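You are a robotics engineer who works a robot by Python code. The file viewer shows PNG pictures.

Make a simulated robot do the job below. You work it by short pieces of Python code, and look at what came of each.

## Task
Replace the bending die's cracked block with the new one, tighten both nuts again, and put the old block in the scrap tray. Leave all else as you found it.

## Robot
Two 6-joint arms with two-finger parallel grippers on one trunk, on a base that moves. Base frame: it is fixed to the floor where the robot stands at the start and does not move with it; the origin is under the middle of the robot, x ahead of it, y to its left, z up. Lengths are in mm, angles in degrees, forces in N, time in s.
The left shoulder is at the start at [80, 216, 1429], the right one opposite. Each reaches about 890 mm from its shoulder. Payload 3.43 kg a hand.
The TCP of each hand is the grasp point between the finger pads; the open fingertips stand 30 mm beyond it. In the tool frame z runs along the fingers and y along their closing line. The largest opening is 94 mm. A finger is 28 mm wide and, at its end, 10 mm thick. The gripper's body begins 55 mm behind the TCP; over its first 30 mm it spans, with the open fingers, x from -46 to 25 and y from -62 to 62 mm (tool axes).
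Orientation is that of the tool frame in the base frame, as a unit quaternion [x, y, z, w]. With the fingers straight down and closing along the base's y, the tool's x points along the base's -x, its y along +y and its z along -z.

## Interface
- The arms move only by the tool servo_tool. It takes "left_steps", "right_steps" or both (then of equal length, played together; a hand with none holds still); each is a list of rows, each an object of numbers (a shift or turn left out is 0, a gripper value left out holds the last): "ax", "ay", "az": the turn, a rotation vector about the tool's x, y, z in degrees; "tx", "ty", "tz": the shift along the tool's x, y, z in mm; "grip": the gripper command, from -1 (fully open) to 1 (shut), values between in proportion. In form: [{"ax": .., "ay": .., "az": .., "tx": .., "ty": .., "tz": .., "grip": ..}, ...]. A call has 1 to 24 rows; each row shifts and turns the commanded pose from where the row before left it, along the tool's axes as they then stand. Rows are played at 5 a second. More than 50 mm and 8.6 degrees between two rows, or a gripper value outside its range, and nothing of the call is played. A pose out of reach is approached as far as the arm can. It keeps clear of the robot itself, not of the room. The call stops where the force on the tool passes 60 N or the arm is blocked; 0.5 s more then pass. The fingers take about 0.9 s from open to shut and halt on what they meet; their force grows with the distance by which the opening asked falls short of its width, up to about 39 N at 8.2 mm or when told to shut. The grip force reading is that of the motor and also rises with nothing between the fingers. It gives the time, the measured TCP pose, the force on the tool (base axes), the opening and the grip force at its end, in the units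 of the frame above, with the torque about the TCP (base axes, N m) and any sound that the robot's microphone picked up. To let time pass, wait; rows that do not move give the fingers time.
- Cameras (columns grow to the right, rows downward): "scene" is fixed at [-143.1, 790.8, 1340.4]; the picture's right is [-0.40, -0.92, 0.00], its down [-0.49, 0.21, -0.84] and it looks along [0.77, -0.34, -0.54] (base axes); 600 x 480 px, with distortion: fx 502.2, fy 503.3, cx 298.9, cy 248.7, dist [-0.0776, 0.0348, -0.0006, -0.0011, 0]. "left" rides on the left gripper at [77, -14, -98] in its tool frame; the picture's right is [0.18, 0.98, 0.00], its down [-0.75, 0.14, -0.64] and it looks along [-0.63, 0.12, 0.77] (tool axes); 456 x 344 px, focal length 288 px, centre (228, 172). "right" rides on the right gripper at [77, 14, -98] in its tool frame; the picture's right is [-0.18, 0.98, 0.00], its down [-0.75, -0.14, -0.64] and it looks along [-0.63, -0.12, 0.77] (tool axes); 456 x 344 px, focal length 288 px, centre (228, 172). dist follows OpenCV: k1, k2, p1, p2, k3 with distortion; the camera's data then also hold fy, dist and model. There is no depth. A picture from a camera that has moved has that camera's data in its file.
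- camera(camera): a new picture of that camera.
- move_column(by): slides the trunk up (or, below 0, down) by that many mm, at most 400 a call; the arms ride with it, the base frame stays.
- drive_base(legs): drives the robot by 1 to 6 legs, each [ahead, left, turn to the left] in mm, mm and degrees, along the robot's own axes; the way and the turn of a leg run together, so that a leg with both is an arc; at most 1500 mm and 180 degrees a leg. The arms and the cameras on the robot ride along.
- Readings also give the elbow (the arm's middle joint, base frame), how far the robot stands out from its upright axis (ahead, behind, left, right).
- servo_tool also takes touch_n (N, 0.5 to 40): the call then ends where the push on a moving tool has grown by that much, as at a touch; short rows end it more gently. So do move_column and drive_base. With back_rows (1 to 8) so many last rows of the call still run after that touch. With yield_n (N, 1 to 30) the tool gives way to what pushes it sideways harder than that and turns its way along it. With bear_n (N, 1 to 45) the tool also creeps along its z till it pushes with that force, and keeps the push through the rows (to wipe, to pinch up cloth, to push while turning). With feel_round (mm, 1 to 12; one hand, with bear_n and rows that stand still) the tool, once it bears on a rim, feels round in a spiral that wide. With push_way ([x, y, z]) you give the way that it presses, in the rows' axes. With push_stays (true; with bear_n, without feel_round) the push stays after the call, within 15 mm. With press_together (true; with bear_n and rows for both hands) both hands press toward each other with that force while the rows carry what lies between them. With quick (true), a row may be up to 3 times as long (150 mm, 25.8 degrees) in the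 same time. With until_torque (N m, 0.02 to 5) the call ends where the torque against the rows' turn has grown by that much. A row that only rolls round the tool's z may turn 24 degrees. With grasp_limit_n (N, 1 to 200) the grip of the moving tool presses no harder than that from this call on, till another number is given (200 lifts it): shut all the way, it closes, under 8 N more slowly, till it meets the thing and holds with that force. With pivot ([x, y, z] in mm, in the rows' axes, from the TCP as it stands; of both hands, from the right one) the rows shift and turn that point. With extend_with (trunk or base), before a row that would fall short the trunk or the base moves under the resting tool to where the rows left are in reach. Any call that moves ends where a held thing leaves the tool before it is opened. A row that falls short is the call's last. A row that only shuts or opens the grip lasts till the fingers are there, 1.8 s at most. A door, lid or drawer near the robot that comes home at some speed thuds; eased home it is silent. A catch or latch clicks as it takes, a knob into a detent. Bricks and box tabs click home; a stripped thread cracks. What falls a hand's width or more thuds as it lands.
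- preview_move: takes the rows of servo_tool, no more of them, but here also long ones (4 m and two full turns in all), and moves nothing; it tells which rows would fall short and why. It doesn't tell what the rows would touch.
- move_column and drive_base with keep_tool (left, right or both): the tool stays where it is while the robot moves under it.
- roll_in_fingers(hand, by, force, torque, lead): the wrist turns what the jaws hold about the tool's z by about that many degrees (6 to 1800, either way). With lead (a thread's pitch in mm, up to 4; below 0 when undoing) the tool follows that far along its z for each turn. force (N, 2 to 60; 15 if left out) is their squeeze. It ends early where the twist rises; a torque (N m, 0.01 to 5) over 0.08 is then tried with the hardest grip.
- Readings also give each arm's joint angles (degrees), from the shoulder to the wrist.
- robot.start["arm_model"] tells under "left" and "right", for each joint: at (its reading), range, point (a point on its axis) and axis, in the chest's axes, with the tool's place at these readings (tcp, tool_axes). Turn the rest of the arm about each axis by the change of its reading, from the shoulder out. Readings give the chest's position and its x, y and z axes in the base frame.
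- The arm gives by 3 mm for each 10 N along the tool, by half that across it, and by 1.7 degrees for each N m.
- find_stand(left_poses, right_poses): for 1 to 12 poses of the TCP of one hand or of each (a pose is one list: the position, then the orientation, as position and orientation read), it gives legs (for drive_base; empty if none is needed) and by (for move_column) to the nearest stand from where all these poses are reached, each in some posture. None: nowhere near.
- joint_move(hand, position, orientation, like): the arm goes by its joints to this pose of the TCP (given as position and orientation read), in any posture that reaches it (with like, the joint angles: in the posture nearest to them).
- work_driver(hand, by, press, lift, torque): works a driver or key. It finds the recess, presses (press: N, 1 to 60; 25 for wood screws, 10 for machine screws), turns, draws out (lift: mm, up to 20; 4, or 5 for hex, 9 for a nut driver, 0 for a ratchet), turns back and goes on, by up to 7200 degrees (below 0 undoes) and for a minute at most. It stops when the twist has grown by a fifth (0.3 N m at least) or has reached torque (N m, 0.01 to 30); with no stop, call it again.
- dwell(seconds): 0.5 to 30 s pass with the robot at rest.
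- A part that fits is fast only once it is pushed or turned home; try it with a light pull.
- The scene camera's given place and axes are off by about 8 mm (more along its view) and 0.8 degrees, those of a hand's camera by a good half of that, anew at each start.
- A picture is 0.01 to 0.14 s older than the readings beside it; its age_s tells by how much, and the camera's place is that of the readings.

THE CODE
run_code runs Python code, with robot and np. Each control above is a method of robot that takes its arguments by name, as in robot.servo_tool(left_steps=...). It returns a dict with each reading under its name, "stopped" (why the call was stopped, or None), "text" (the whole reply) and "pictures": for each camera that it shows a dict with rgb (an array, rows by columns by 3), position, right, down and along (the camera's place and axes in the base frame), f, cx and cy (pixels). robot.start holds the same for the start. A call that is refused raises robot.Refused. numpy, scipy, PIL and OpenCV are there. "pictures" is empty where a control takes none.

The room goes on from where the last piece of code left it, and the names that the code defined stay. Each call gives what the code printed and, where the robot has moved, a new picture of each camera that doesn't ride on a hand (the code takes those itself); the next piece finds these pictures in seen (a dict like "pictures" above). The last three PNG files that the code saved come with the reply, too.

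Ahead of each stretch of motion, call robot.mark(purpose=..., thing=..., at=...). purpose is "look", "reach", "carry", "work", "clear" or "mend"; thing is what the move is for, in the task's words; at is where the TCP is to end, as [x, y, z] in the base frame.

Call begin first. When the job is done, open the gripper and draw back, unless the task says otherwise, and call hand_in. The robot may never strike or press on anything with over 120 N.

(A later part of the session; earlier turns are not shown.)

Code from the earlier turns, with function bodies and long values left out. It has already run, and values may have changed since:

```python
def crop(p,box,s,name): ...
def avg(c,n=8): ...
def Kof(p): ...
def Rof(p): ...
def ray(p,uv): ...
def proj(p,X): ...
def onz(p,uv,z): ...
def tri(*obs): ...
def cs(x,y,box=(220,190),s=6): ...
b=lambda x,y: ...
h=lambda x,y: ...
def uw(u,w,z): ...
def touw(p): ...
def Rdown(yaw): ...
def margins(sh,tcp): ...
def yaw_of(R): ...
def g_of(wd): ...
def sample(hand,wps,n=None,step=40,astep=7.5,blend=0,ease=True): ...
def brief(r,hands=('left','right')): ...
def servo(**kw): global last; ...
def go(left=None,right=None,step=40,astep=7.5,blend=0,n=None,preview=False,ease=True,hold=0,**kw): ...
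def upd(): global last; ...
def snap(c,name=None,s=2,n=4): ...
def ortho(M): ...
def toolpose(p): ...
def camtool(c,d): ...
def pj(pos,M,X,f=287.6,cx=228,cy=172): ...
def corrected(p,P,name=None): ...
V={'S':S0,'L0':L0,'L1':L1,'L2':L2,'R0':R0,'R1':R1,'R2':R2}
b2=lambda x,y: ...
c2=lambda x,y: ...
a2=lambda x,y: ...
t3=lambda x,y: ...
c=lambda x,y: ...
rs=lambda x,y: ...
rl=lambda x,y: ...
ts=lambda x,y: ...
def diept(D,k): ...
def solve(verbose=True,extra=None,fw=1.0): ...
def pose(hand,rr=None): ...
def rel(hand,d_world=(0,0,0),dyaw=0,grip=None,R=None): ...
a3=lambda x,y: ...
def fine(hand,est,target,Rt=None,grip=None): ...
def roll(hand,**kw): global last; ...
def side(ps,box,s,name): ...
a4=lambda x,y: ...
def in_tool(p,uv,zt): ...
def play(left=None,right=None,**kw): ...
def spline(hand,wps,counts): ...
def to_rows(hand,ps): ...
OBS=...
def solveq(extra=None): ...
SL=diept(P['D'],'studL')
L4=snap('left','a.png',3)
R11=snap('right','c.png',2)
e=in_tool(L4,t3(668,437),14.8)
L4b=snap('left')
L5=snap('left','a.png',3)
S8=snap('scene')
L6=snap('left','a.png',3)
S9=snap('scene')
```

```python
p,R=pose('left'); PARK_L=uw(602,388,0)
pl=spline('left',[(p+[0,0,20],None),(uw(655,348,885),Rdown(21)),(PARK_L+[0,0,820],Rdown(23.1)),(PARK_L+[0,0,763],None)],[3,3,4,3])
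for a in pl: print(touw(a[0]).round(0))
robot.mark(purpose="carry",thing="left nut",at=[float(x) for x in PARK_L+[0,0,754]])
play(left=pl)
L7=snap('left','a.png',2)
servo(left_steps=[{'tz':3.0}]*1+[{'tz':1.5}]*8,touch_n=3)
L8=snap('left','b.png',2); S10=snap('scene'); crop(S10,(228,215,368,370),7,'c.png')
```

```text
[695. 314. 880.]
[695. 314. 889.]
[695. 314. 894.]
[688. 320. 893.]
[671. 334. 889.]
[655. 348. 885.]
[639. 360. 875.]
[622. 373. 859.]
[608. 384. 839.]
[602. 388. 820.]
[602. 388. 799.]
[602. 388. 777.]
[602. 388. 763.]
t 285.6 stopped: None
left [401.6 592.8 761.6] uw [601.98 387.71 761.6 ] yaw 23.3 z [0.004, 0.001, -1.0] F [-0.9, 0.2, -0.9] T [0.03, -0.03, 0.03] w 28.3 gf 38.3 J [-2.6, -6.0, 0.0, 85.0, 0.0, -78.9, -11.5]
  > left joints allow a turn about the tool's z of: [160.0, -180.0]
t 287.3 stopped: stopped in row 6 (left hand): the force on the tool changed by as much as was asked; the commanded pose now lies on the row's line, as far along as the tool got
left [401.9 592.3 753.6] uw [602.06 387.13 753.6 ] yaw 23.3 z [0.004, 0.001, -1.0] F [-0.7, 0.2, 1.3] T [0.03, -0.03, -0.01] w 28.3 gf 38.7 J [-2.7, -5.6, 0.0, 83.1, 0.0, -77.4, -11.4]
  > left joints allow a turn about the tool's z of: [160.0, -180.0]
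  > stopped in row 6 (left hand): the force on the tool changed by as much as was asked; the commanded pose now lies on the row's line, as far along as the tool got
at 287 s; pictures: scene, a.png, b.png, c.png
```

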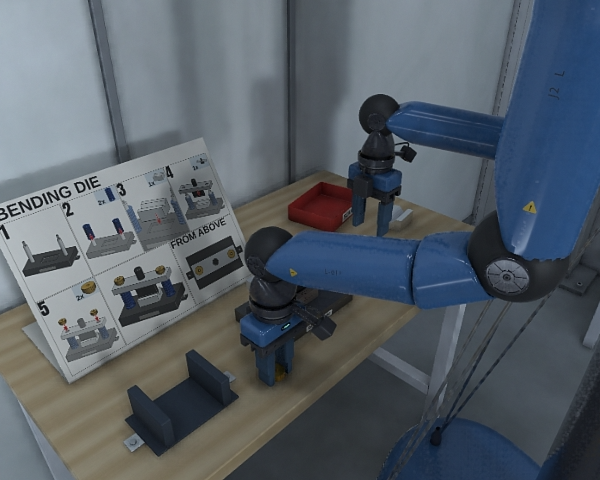

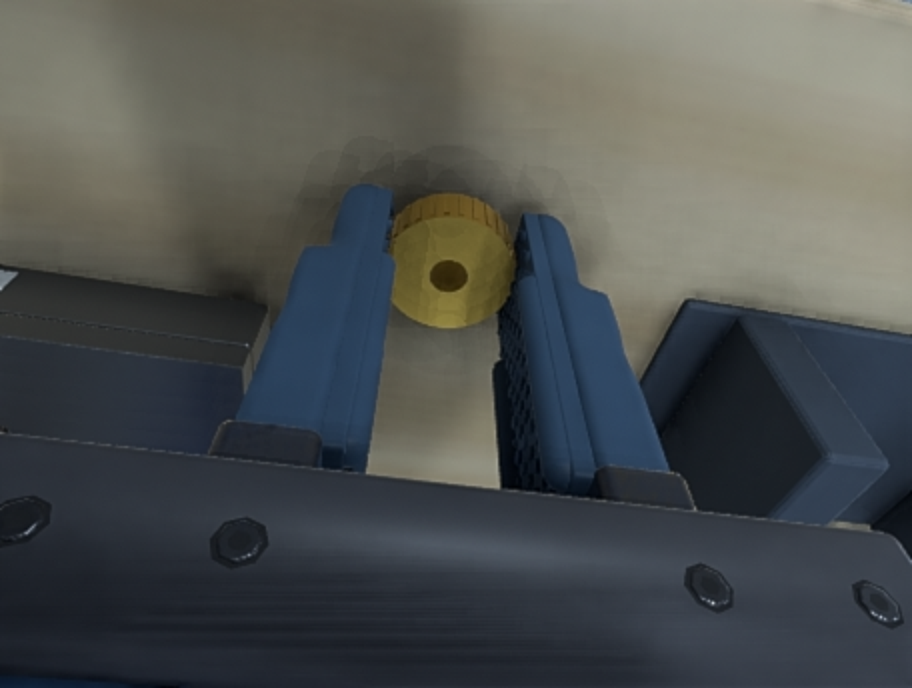

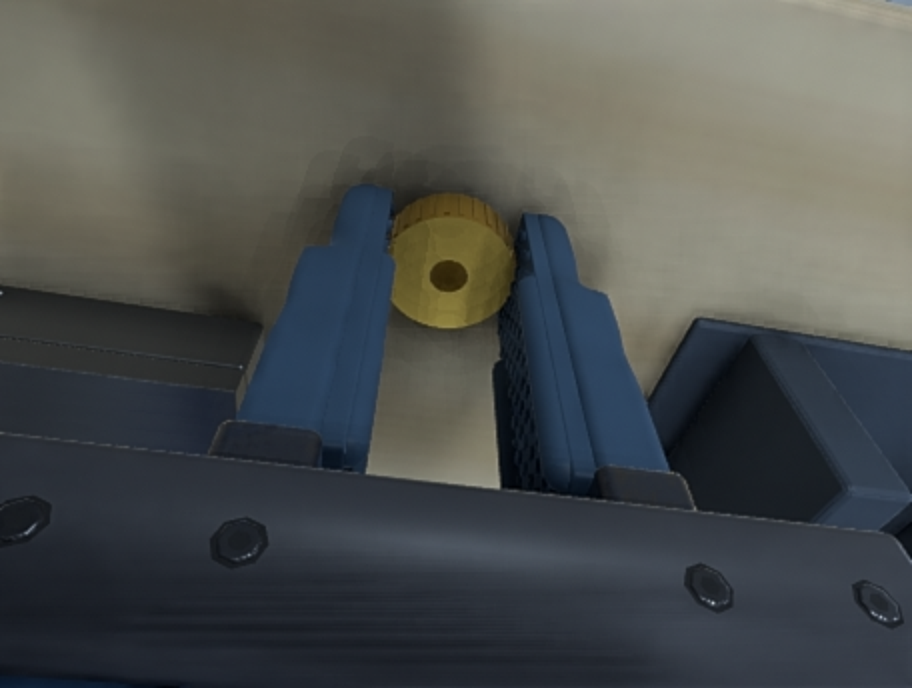

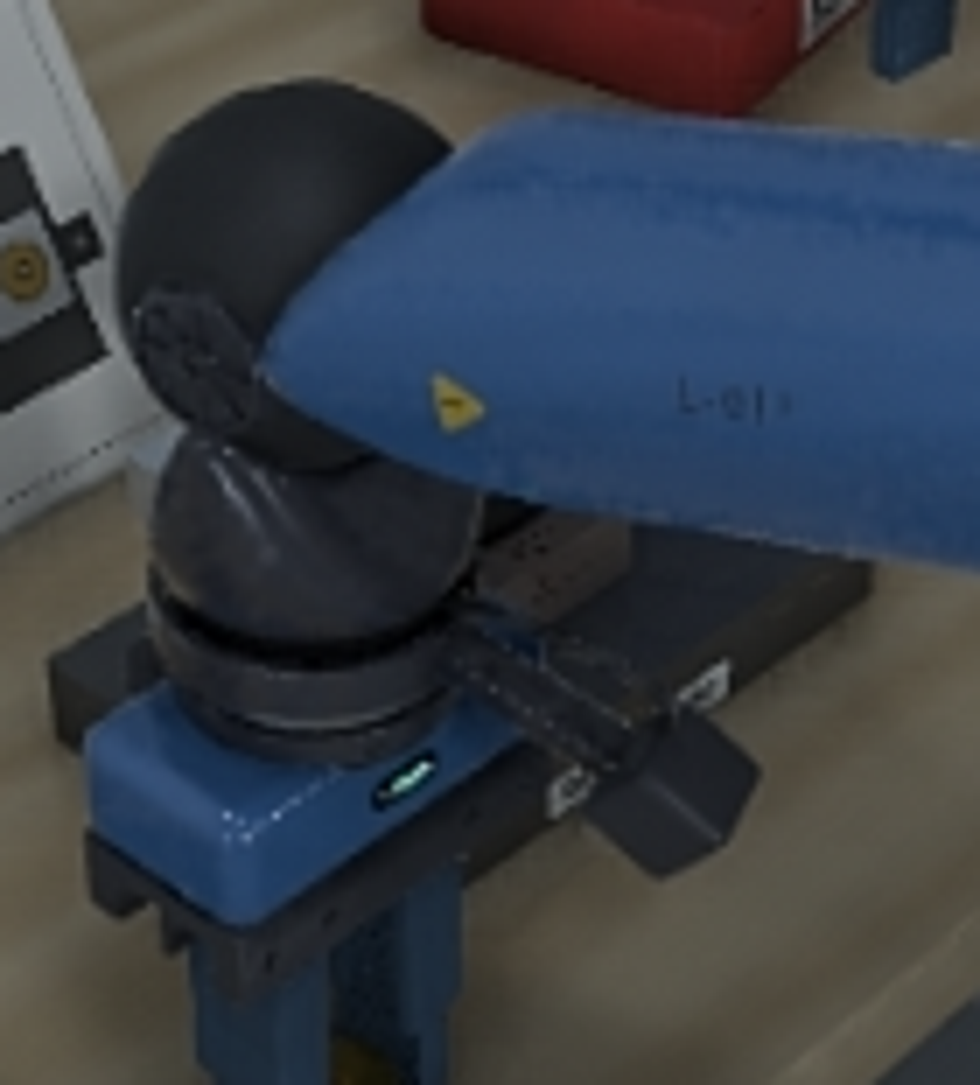

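```python
NUTL=toolpose(L8); print(NUTL[0])
robot.mark(purpose="clear",thing="left nut",at=[402.,592.,830.])
servo(left_steps=[{'grip':g_of(46)}])
L9=snap('left','b.png',2)
V['L4']=L4;V['L4b']=L4b;V['L5']=L5;V['L6']=L6
a5=lambda x,y:cs(x,y,(186,98),10)
OBS+=[('L4','studL',t3(668,437)),('L4','pFL',t3(851,246)),('L4','pBL',t3(767,516)),('L4','shank',t3(97,422)),('L4','dot',t3(447,52)),('L4','dot2',t3(446,105)),('L4','tabL',t3(827,197)),('L4','rTabR',t3(1213,41)),('L4','cardR',t3(315,511)),
('L5','studL',a5(385,404)),('L5','pFL',t3(611,508)),('L5','pBL',t3(478,252)),('L5','shank',t3(1242,323)),
('L6','pFL',t3(834,186)),('L6','shank',t3(152,412)),('L6','dot',t3(446,47)),('L6','dot2',t3(448,98)),('L6','tabL',t3(826,153)),('L6','cardNutL',t3(706,700)),('L6','cardR',t3(366,505))]
del V['L4b']
P=solveq()
SL=diept(P['D'],'studL');SR=diept(P['D'],'studR');SH=diept(P['D'],'shank'); print(SL,SR,SH,touw(SH))
p,R=pose('left')
pl=spline('left',[(p+[0,0,75],None),(uw(635,335,895),None),(np.array([SH[0],SH[1],898]),Rdown(23.0))],[3,3,4])
for a in pl: print(touw(a[0]).round(0))
robot.mark(purpose="reach",thing="die's top plate",at=[float(SH[0]),float(SH[1]),861.])
play(left=pl)
L10=snap('left','a.png',3); S11=snap('scene')
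```

```text
[402.27 591.58 753.54]
t 288.1 stopped: None
left [401.9 592.4 753.3] uw [602.1  387.22 753.3 ] yaw 23.3 z [0.004, 0.001, -1.0] F [-1.1, -0.4, -0.3] T [-0.02, 0.0, -0.01] w 46.3 gf 0.1 J [-2.7, -5.6, 0.0, 83.0, 0.0, -77.3, -11.4]
  > left joints allow a turn about the tool's z of: [160.0, -180.0]
scene [ 6.57 -3.68 -2.8   0.41 -0.12  0.36]
left [-6.24  3.5   6.78 -0.14  0.03 -0.04]
right [ 4.91 -2.91 -1.33 -0.08 -0.21 -0.03]
fing [13.25 29.61  0.81]
{'x': 544.6, 'y': 494.8, 'yaw': 23.0, 'zt': 827.8, 'pl': 94.4, 'pw': 26.5, 'pt': 17.2, 's': 71.7, 'zs': 845.6, 'zk': 861.8, 'bl': 99.1, 'bw': 59.3, 'zb': 747.2, 'z0': 722.1, 'tab': 111.5, 'ztab': 727.2}
[516.59 560.77 845.58] [572.6  428.76 845.58] [544.59 494.77 861.79] [695.04 241.43 861.79]
[602. 387. 773.]
[602. 387. 801.]
[602. 387. 828.]
[608. 378. 856.]
[621. 357. 882.]
[635. 335. 895.]
[650. 311. 896.]
[668. 283. 897.]
[685. 258. 898.]
[695. 241. 898.]
t 290.6 stopped: None
left [544.  496.5 900.7] uw [695.18 243.26 900.7 ] yaw 23.0 z [-0.005, -0.005, -1.0] F [-0.6, 0.2, 0.0] T [-0.01, 0.01, 0.02] w 46.3 gf 0.1 J [-26.3, 7.1, 0.0, 94.9, 0.1, -102.2, 11.8]
  > left joints allow a turn about the tool's z of: [180.0, -160.0]
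at 291 s; pictures: scene, b.png, a.png
```

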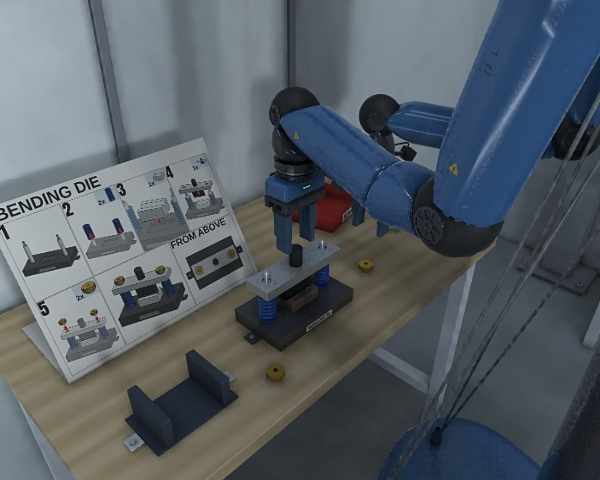

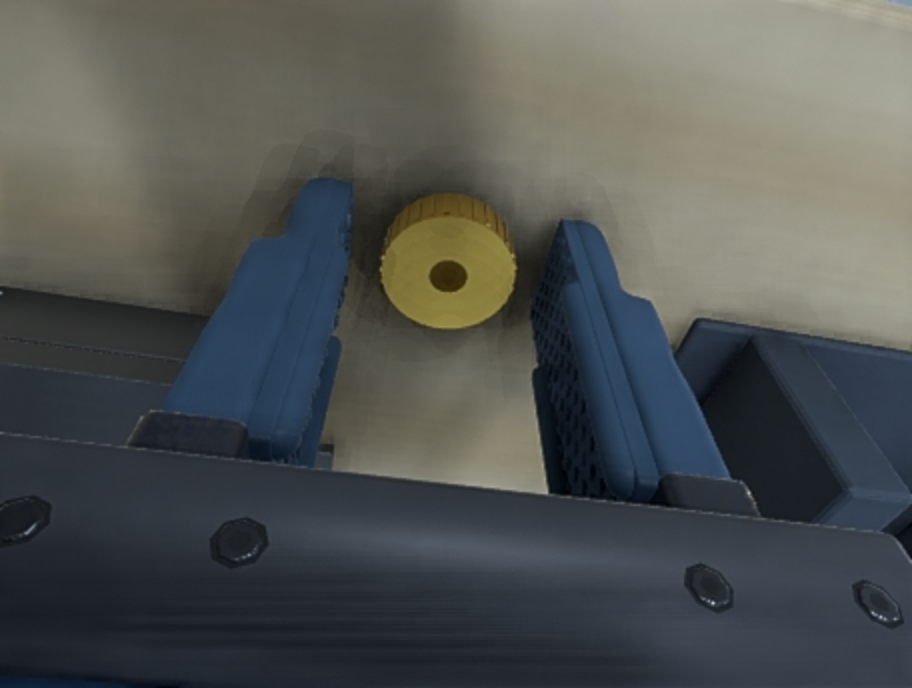

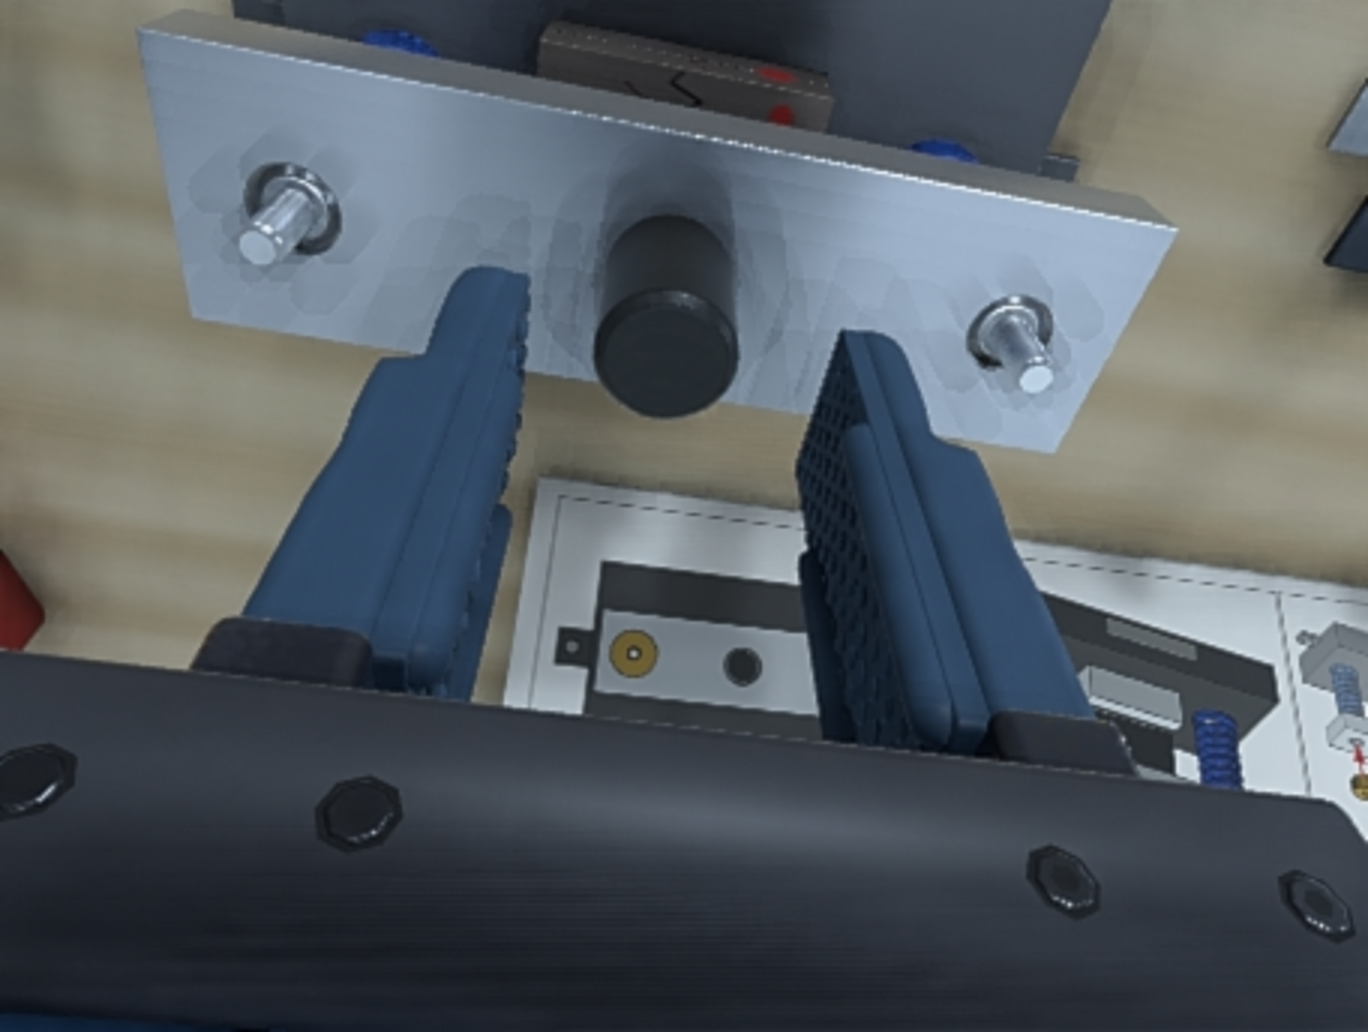

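```python
V['L10']=L10
OBS+=[('L10','studL',t3(1036,378)),('L10','studR',t3(257,247)),('L10','pFL',t3(1179,230)),('L10','pBL',t3(1055,453)),('L10','pFR',t3(138,30)),('L10','pBR',t3(192,316)),('L10','shank',t3(666,361)),('L10','dot',t3(775,74)),('L10','cardNutR',t3(633,653)),('L10','cardR',t3(539,477))]
P=solveq()
SL=diept(P['D'],'studL');SR=diept(P['D'],'studR');SH=diept(P['D'],'shank'); estL=corrected(L10,P,'L10')['tool']
print(SL,SR,SH,estL[0],estL[1].inv().apply(SH-estL[0]),estL[1].as_matrix()[:,2].round(4).tolist(),yaw_of(estL[1]))
pl=spline('left',[fine('left',estL,[SH[0],SH[1],861.0],Rdown(P['D'][2]),g_of(36))],[4])
play(left=pl)
L11=snap('left')
servo(left_steps=[{'grip':1.0},{},{}])
L12=snap('left','a.png',3)
```

```text
scene [ 6.67 -3.52 -2.78  0.41 -0.13  0.37]
left [-6.22  3.58  6.78 -0.14  0.06 -0.05]
right [ 4.9  -2.88 -1.39 -0.09 -0.2  -0.01]
fing [13.26 29.63  0.81]
{'x': 544.6, 'y': 494.8, 'yaw': 23.0, 'zt': 827.9, 'pl': 94.4, 'pw': 26.5, 'pt': 17.3, 's': 71.7, 'zs': 845.7, 'zk': 861.9, 'bl': 99.1, 'bw': 59.3, 'zb': 747.3, 'z0': 722.1, 'tab': 111.5, 'ztab': 727.2}
[516.55 560.77 845.65] [572.64 428.77 845.65] [544.59 494.77 861.87] [543.33 495.6  899.08] [-1.02 -1.21 37.2 ] [-0.004, -0.0033, -1.0] 22.88724286894305
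t 291.7 stopped: None
left [547.1 493.2 859.9] uw [696.74 239.01 859.9 ] yaw 22.8 z [-0.005, -0.005, -1.0] F [-0.1, -0.6, 0.1] T [0.0, 0.03, 0.04] w 36.3 gf 0.1 J [-26.5, 7.2, 0.0, 87.9, 0.1, -95.4, 12.0]
  > left joints allow a turn about the tool's z of: [180.0, -160.0]
t 293.3 stopped: None
left [546.7 493.6 859.7] uw [696.52 239.53 859.7 ] yaw 23.0 z [-0.0, 0.002, -1.0] F [-0.9, 0.7, -0.1] T [-0.04, 0.0, 0.02] w 25.1 gf 39.3 J [-26.7, 7.1, 0.0, 88.1, -0.2, -95.1, 12.1]
  > left joints allow a turn about the tool's z of: [180.0, -160.0]
at 293 s; pictures: scene, a.png
```

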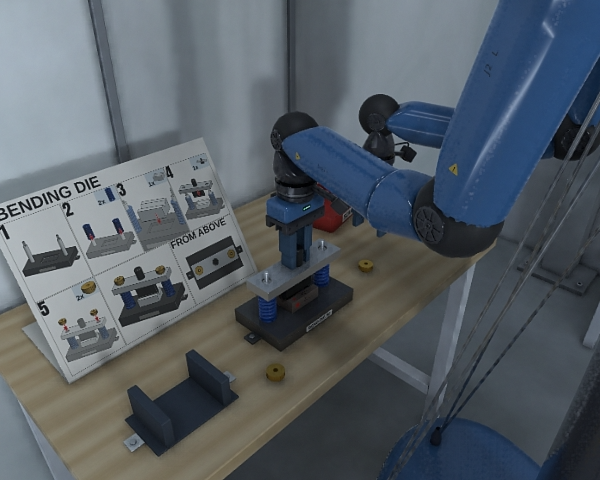

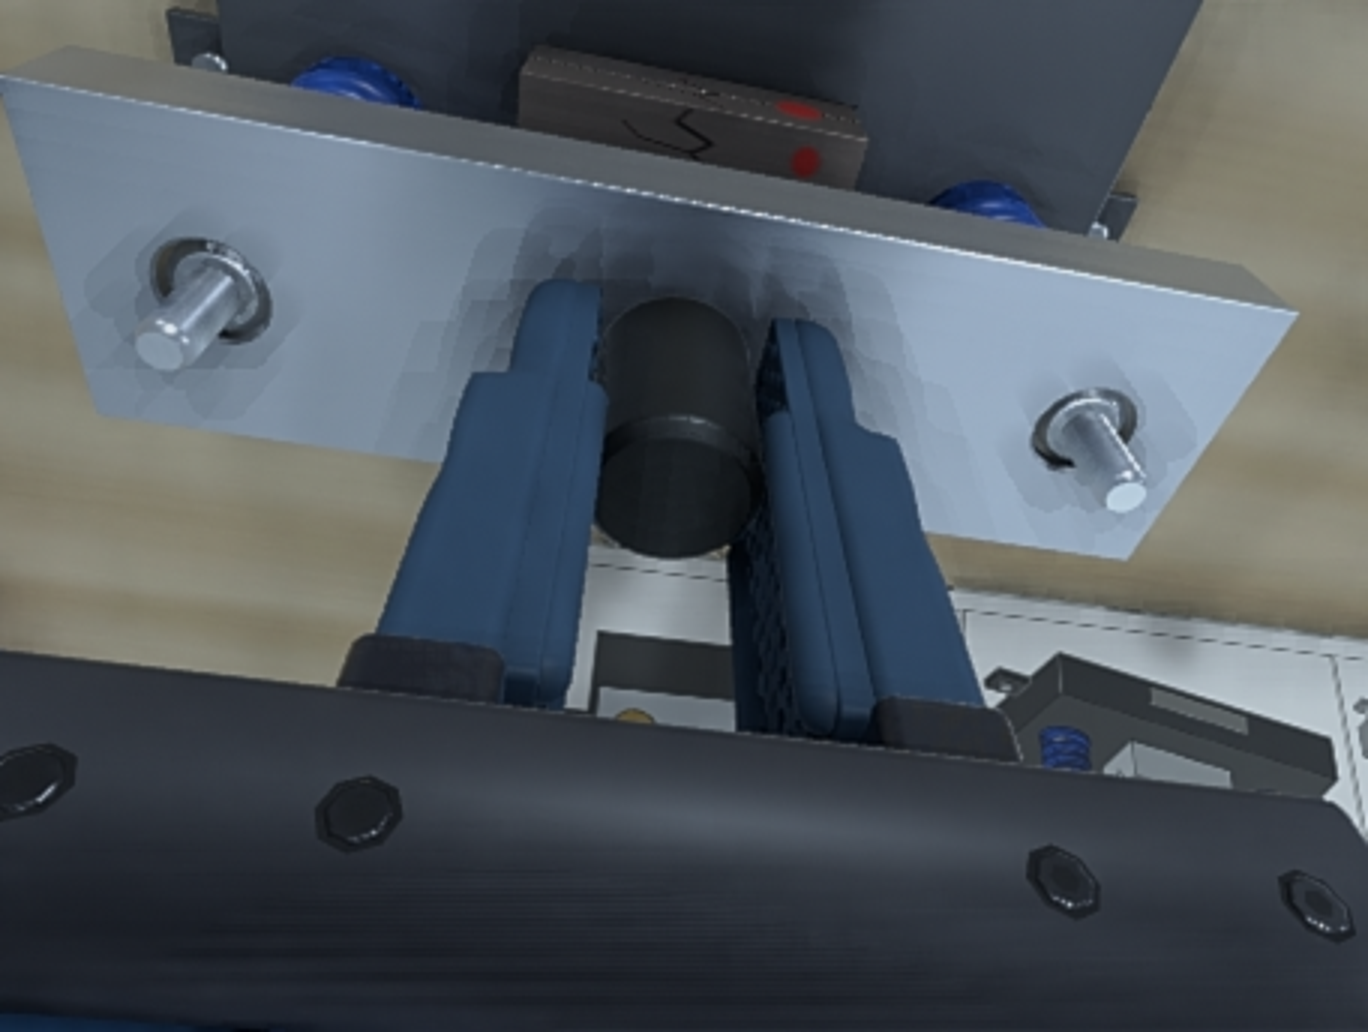

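```python
PLATE0=toolpose(L12); print(PLATE0[0])
robot.mark(purpose="carry",thing="die's top plate",at=[float(SH[0]),float(SH[1]),910.])
servo(left_steps=[{'tz':-3.0}]+[{'tz':-5.0}]*9,touch_n=28)
L13=snap('left','a.png',3); S12=snap('scene'); crop(S12,(228,200,368,350),7,'b.png')
```

```text
[546.22 494.04 860.05]
t 295.7 stopped: None
left [547.2 493.8 908.4] uw [697.06 239.52 908.4 ] yaw 22.8 z [-0.0, 0.002, -1.0] F [0.3, 0.3, -8.1] T [0.02, -0.01, 0.01] w 25.1 gf 38.9 J [-26.8, 7.5, 0.0, 96.2, -0.3, -103.6, 12.2]
  > left joints allow a turn about the tool's z of: [180.0, -160.0]
at 296 s; pictures: scene, a.png, b.png
```

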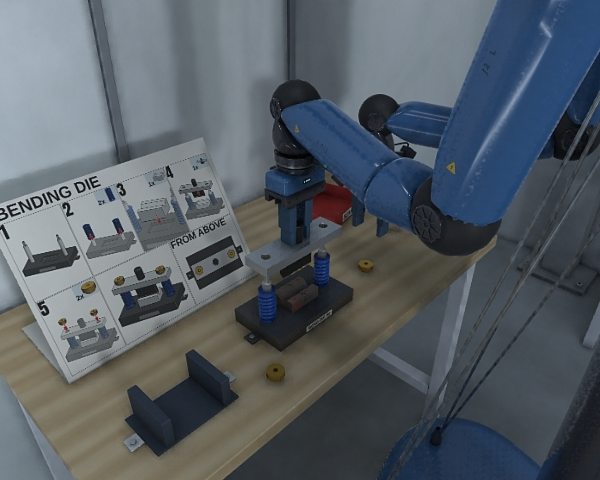

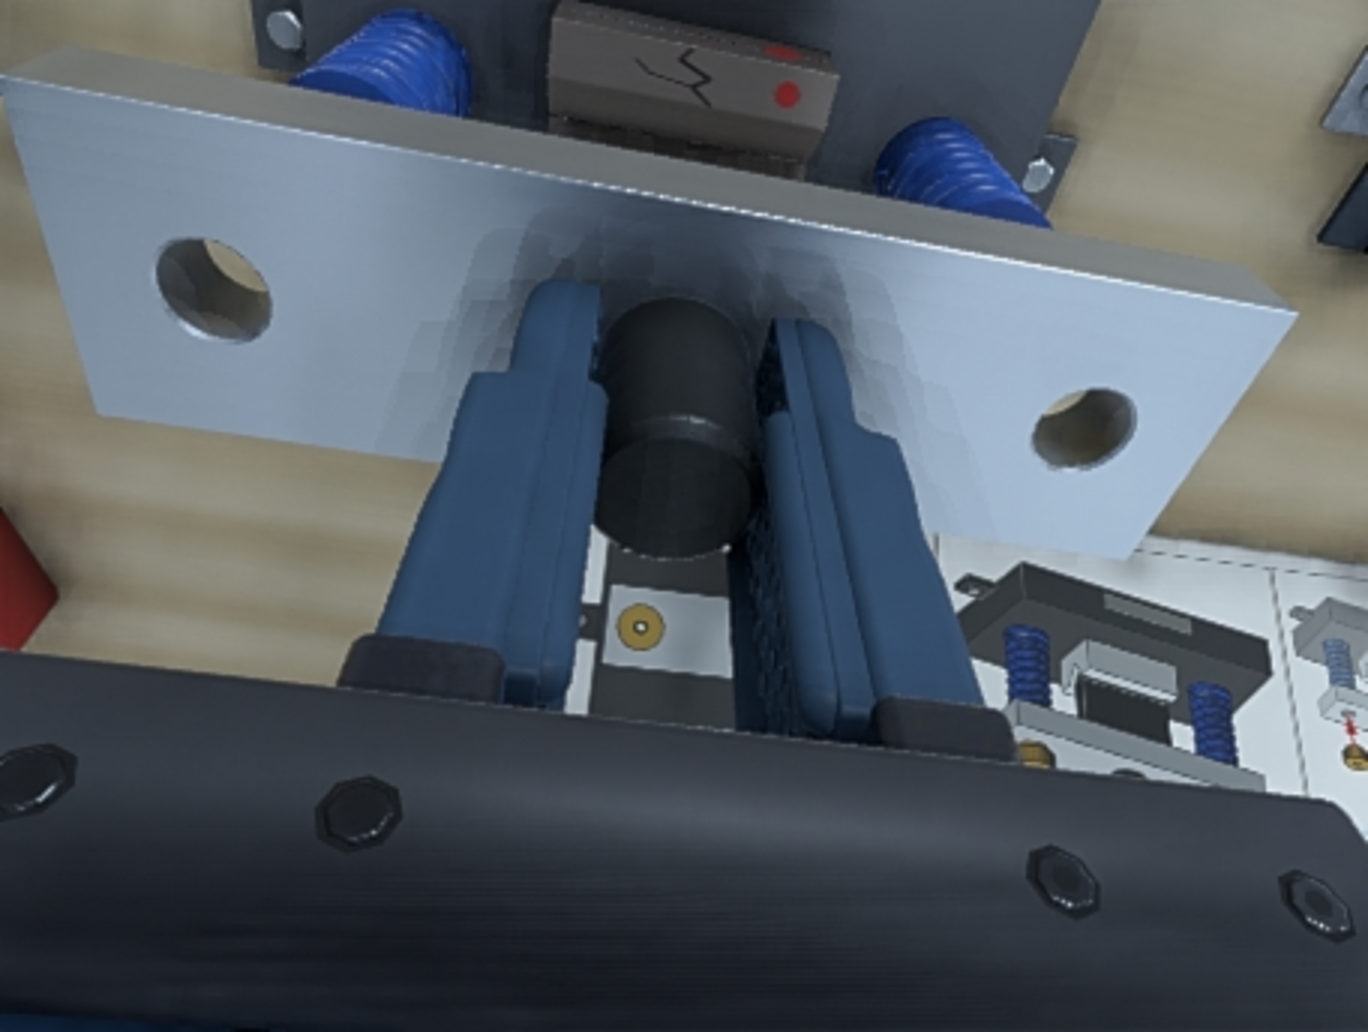

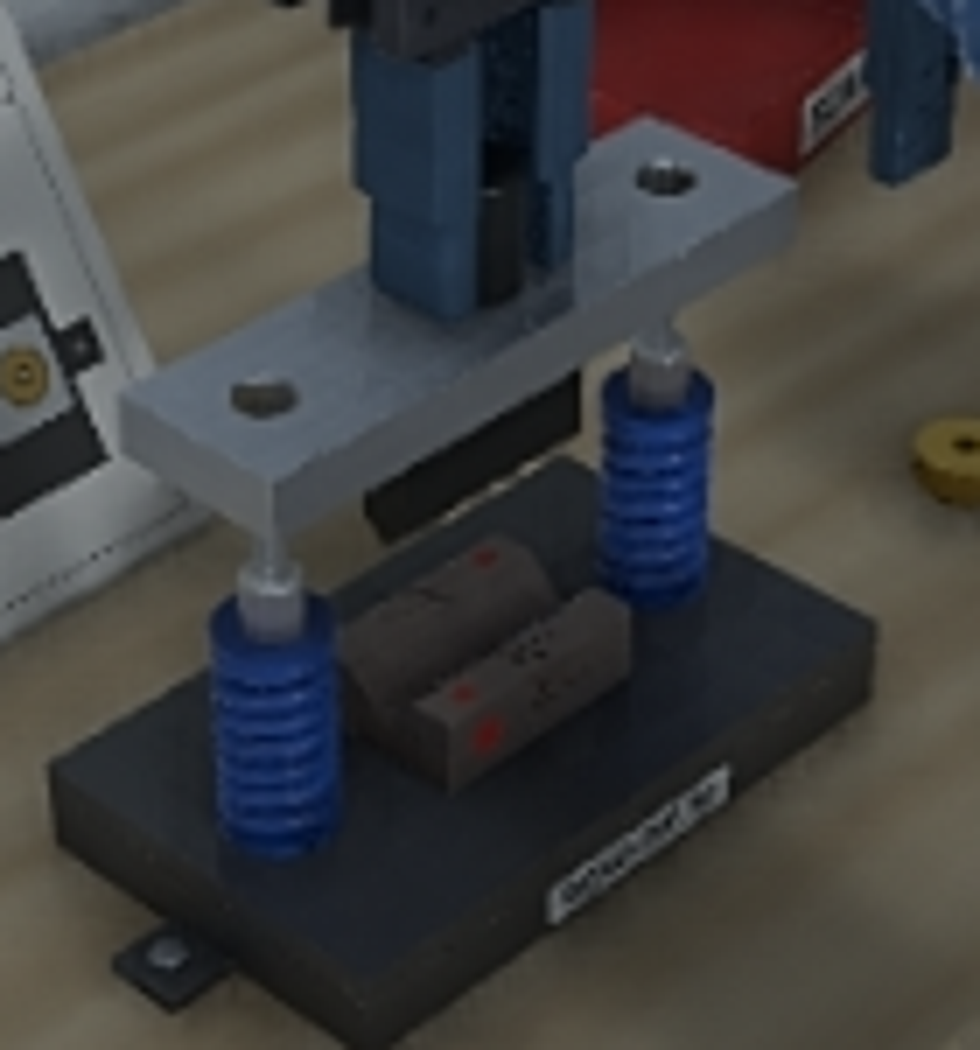

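```python
p,R=pose('left'); u,w,z=touw(p); HOLD0=(p.copy(),R)
pl=spline('left',[(uw(u-38,w+8,z+8),None),(uw(u-48,w+80,z+12),None),(uw(u-35,w+225,z+5),None)],[3,3,6])
pr=spline('right',[(pose('right')[0],None),(uw(686,90,888),None,g_of(72)),(uw(695,241,884),Rdown(113.0))],[3,4,7])
for a,bb in zip(pl+[pl[-1]]*2,pr): print(touw(a[0]).round(0),touw(bb[0]).round(0))
play(left=pl,right=pr,preview=True)
robot.mark(purpose="carry",thing="die's top plate",at=[float(x) for x in pl[-1][0]])
play(left=pl,right=pr)
R12=snap('right','a.png',3); L14=snap('left','c.png',2); S13=snap('scene'); crop(S13,(228,200,368,350),7,'b.png')
```

```text
[686. 241. 911.] [679.  39. 850.]
[670. 244. 914.] [679.  39. 850.]
[659. 248. 916.] [679.  39. 850.]
[654. 263. 918.] [680.  44. 856.]
[650. 291. 920.] [682.  57. 869.]
[649. 320. 920.] [684.  73. 882.]
[650. 346. 920.] [686.  90. 888.]
[652. 374. 919.] [688. 109. 888.]
[655. 403. 917.] [689. 132. 887.]
[658. 429. 916.] [691. 158. 887.]
[660. 450. 914.] [692. 185. 886.]
[662. 465. 913.] [693. 209. 885.]
[662. 465. 913.] [694. 228. 884.]
[662. 465. 913.] [695. 241. 884.]
14 every row is in reach
t 299.6 stopped: None
left [424.1 688.2 913.8] uw [660.1  466.63 913.8 ] yaw 23.0 z [-0.002, 0.002, -1.0] F [0.4, 0.2, -8.1] T [-0.01, 0.0, 0.0] w 25.1 gf 39.2 J [7.1, 4.5, 0.0, 101.0, -0.2, -105.4, -21.7]
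right [544.6 495.1 883.6] uw [695.18 241.74 883.6 ] yaw 113.3 z [0.001, -0.003, -1.0] F [0.3, -0.6, 0.7] T [0.02, 0.03, 0.01] w 72.2 gf 0.0 J [-35.2, 13.2, 0.0, 84.3, 0.0, -97.6, -40.6]
  > left joints allow a turn about the tool's z of: [150.0, -190.0]
  > right joints allow a turn about the tool's z of: [210.0, -130.0]
at 300 s; pictures: scene, a.png, c.png, b.png
```

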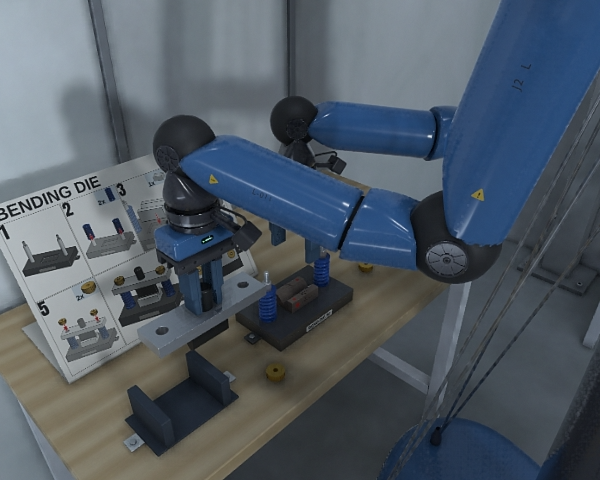

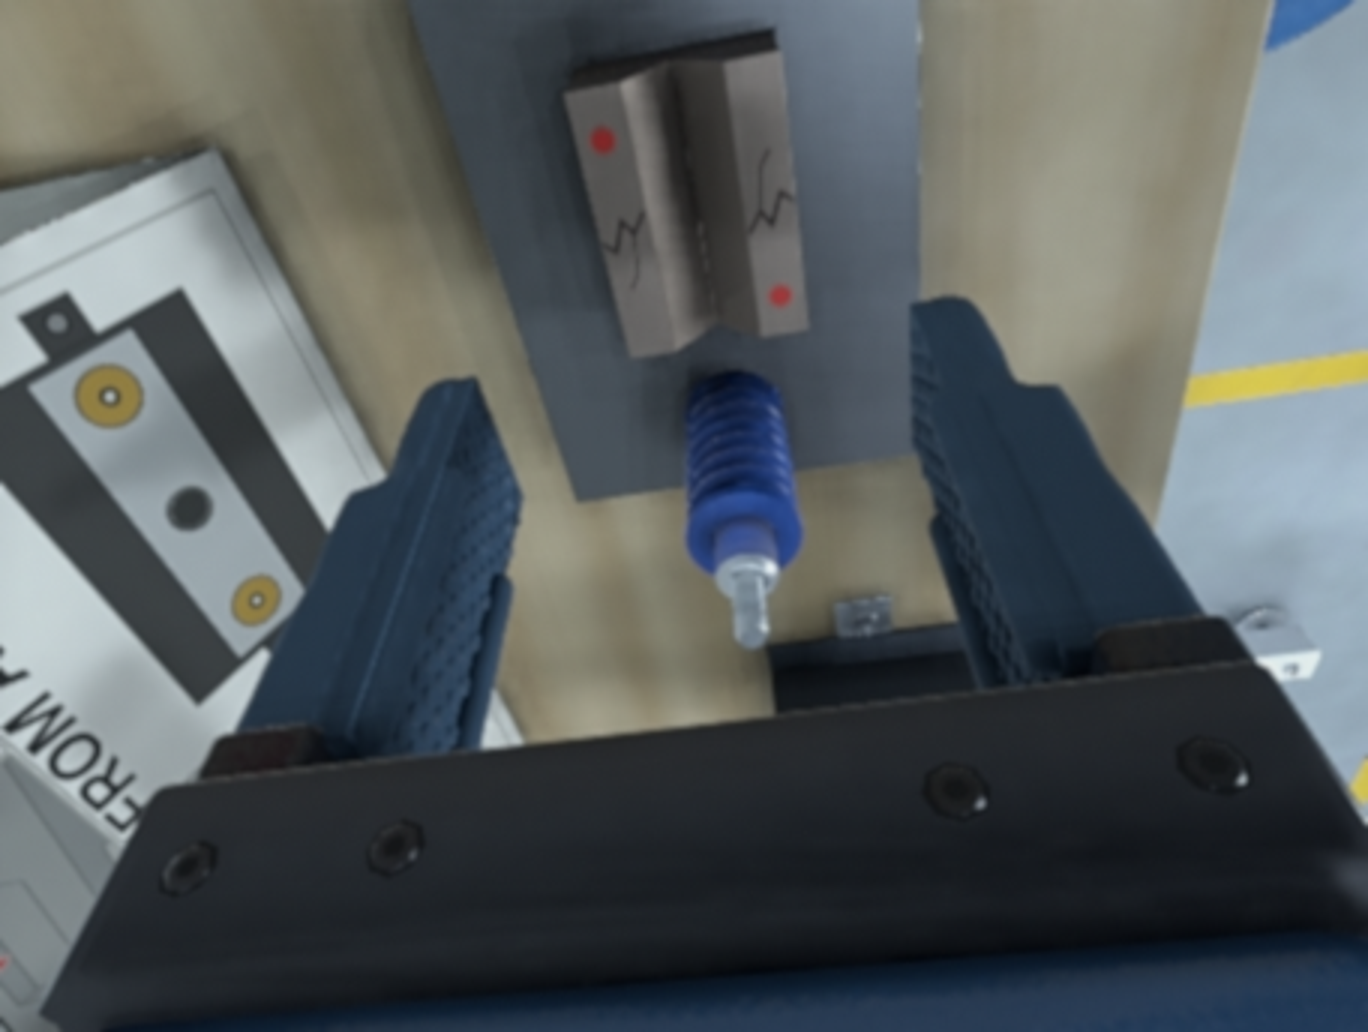

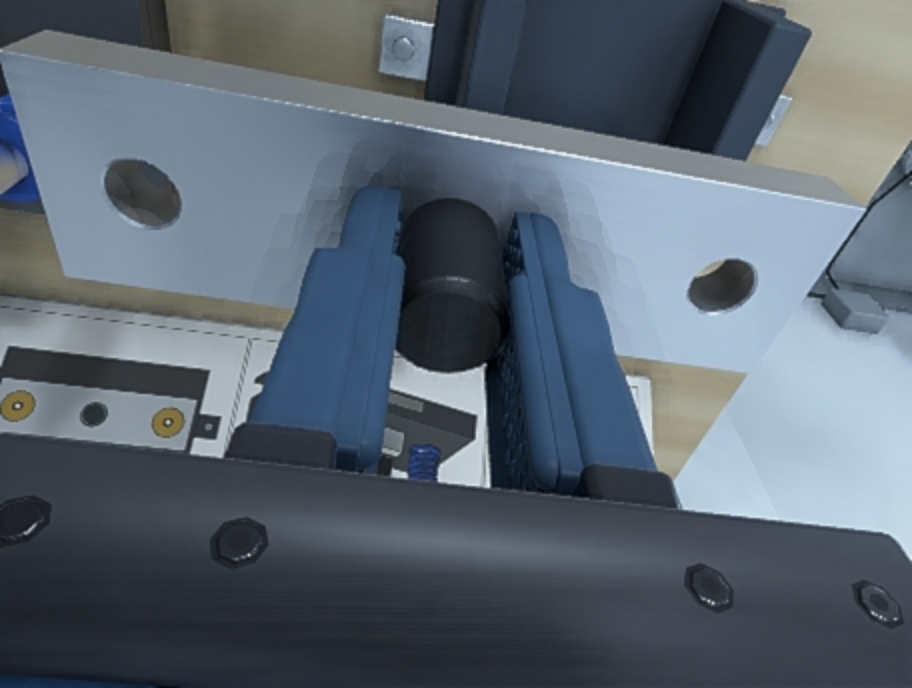

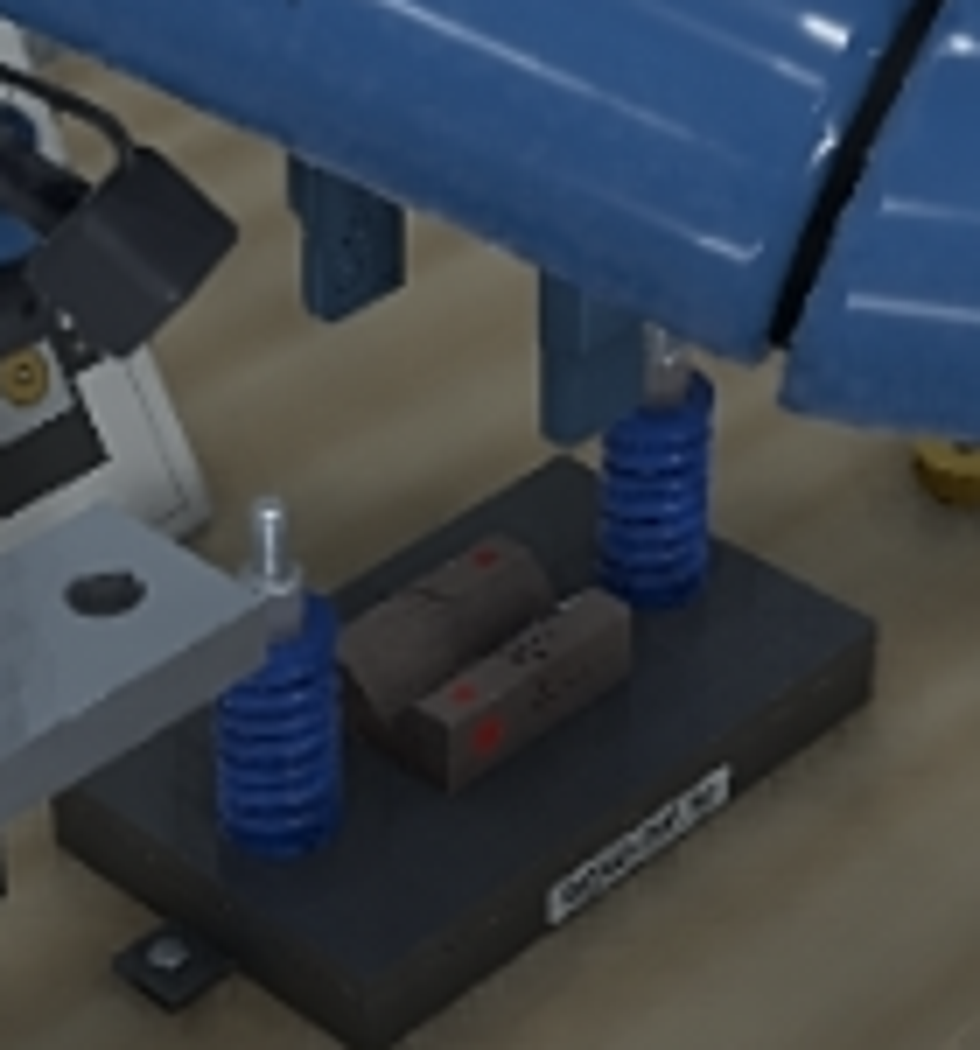

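```python
V['R12']=R12; V['L12']=L12; V['L13']=L13; V['R11']=R11
s7=lambda x,y:cs(x,y,(228,200),7)
OBS+=[('R12','kBR',t3(564,94)),('R12','kFR',t3(779,51)),('R12','kFL',t3(808,329)),('R12','kBL',t3(633,358)),('R12','dot2',t3(780,296)),('R12','bBL',t3(578,501)),('R12','studL',t3(752,634)),('R12','cardNutR',t3(109,396)),('R12','cardNutL',t3(256,600)),('R12','cardR',t3(217,147)),
('R4','kFR',t3(855,131)),('R4','kFL',t3(1207,72)),('L12','kFR',t3(520,74)),('L12','kFL',t3(868,139)),('L12','dot2',t3(805,161)),('L12','dot',t3(800,109)),('L12','studL',t3(1126,497)),('L12','studR',t3(159,350)),('L12','cardNutR',None),
('L13','kFR',t3(552,21)),('L13','kFL',t3(839,74)),('L13','dot2',t3(787,95)),('L13','tabR',t3(284,31)),('L13','tabL',t3(1039,176)),('L13','cardNutR',t3(640,627)),
('R6','kBL',t3(200,147)),('R7','kBL',t3(215,134)),('S','kBR',s7(505,533)),('S','kFR',s7(630,604)),('S','kFL',s7(447,728)),('R11','tabR',h(463,323))]
OBS=[o for o in OBS if o[2] is not None]
P=solveq()
K=np.array([P['p_k'+k] for k in ('FL','FR','BR','BL')]); print(np.array([touw(k) for k in K]),touw(K.mean(0)),touw(diept(P['D'],'shank')))
q=corrected(R12,P,'R12'); zk=K[:,2].mean()
K2=np.array([touw(onz(q,t3(*xy),zk)) for xy in ((808,329),(779,51),(564,94),(633,358))]); print(K2,K2.mean(0)); print(touw(q['tool'][0]),yaw_of(q['tool'][1]))
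```

```text
scene [ 6.06 -4.17 -2.78  0.41 -0.08  0.35]
left [-6.12  3.59  6.84 -0.11  0.07 -0.07]
right [ 5.01 -2.88 -1.46 -0.07 -0.21  0.02]
fing [13.28 29.64  0.83]
{'x': 544.7, 'y': 494.7, 'yaw': 23.0, 'zt': 827.7, 'pl': 94.4, 'pw': 26.5, 'pt': 17.3, 's': 71.7, 'zs': 845.5, 'zk': 861.8, 'bl': 99.1, 'bw': 59.2, 'zb': 747.0, 'z0': 721.8, 'tab': 111.6, 'ztab': 727.2}
[[670.36 275.85 769.76]
 [670.78 206.49 770.29]
 [719.74 206.39 770.31]
 [719.45 276.22 768.37]] [695.08 241.24 769.68] [695.14 241.31 861.78]
[[670.33 275.95 769.68]
 [670.6  206.66 769.68]
 [720.01 206.61 769.68]
 [719.26 276.04 769.68]] [695.05 241.31 769.68]
[695.79 242.3  884.38] 113.24412381957134
at 300 s; pictures: none, as the robot has not moved
```

```python
KC=uw(695.1,241.3,0); estR=q['tool']
robot.mark(purpose="reach",thing="cracked block",at=[float(KC[0]),float(KC[1]),781.])
pr=spline('right',[fine('right',estR,KC+[0,0,781.5],Rdown(113.0),g_of(62))],[6])
play(right=pr)
R13=snap('right','a.png',3); S14=snap('scene'); crop(S14,(228,200,368,350),7,'b.png')
```

```text
t 301.2 stopped: None
right [546.2 494.6 780.3] uw [696.46 240.65 780.3 ] yaw 112.7 z [-0.002, 0.001, -1.0] F [0.6, 0.3, 0.5] T [-0.03, 0.01, -0.01] w 62.1 gf 0.0 J [-35.3, 15.8, 0.0, 61.7, -0.1, -77.4, -40.0]
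  > right joints allow a turn about the tool's z of: [210.0, -130.0]
at 301 s; pictures: scene, a.png, b.png
```

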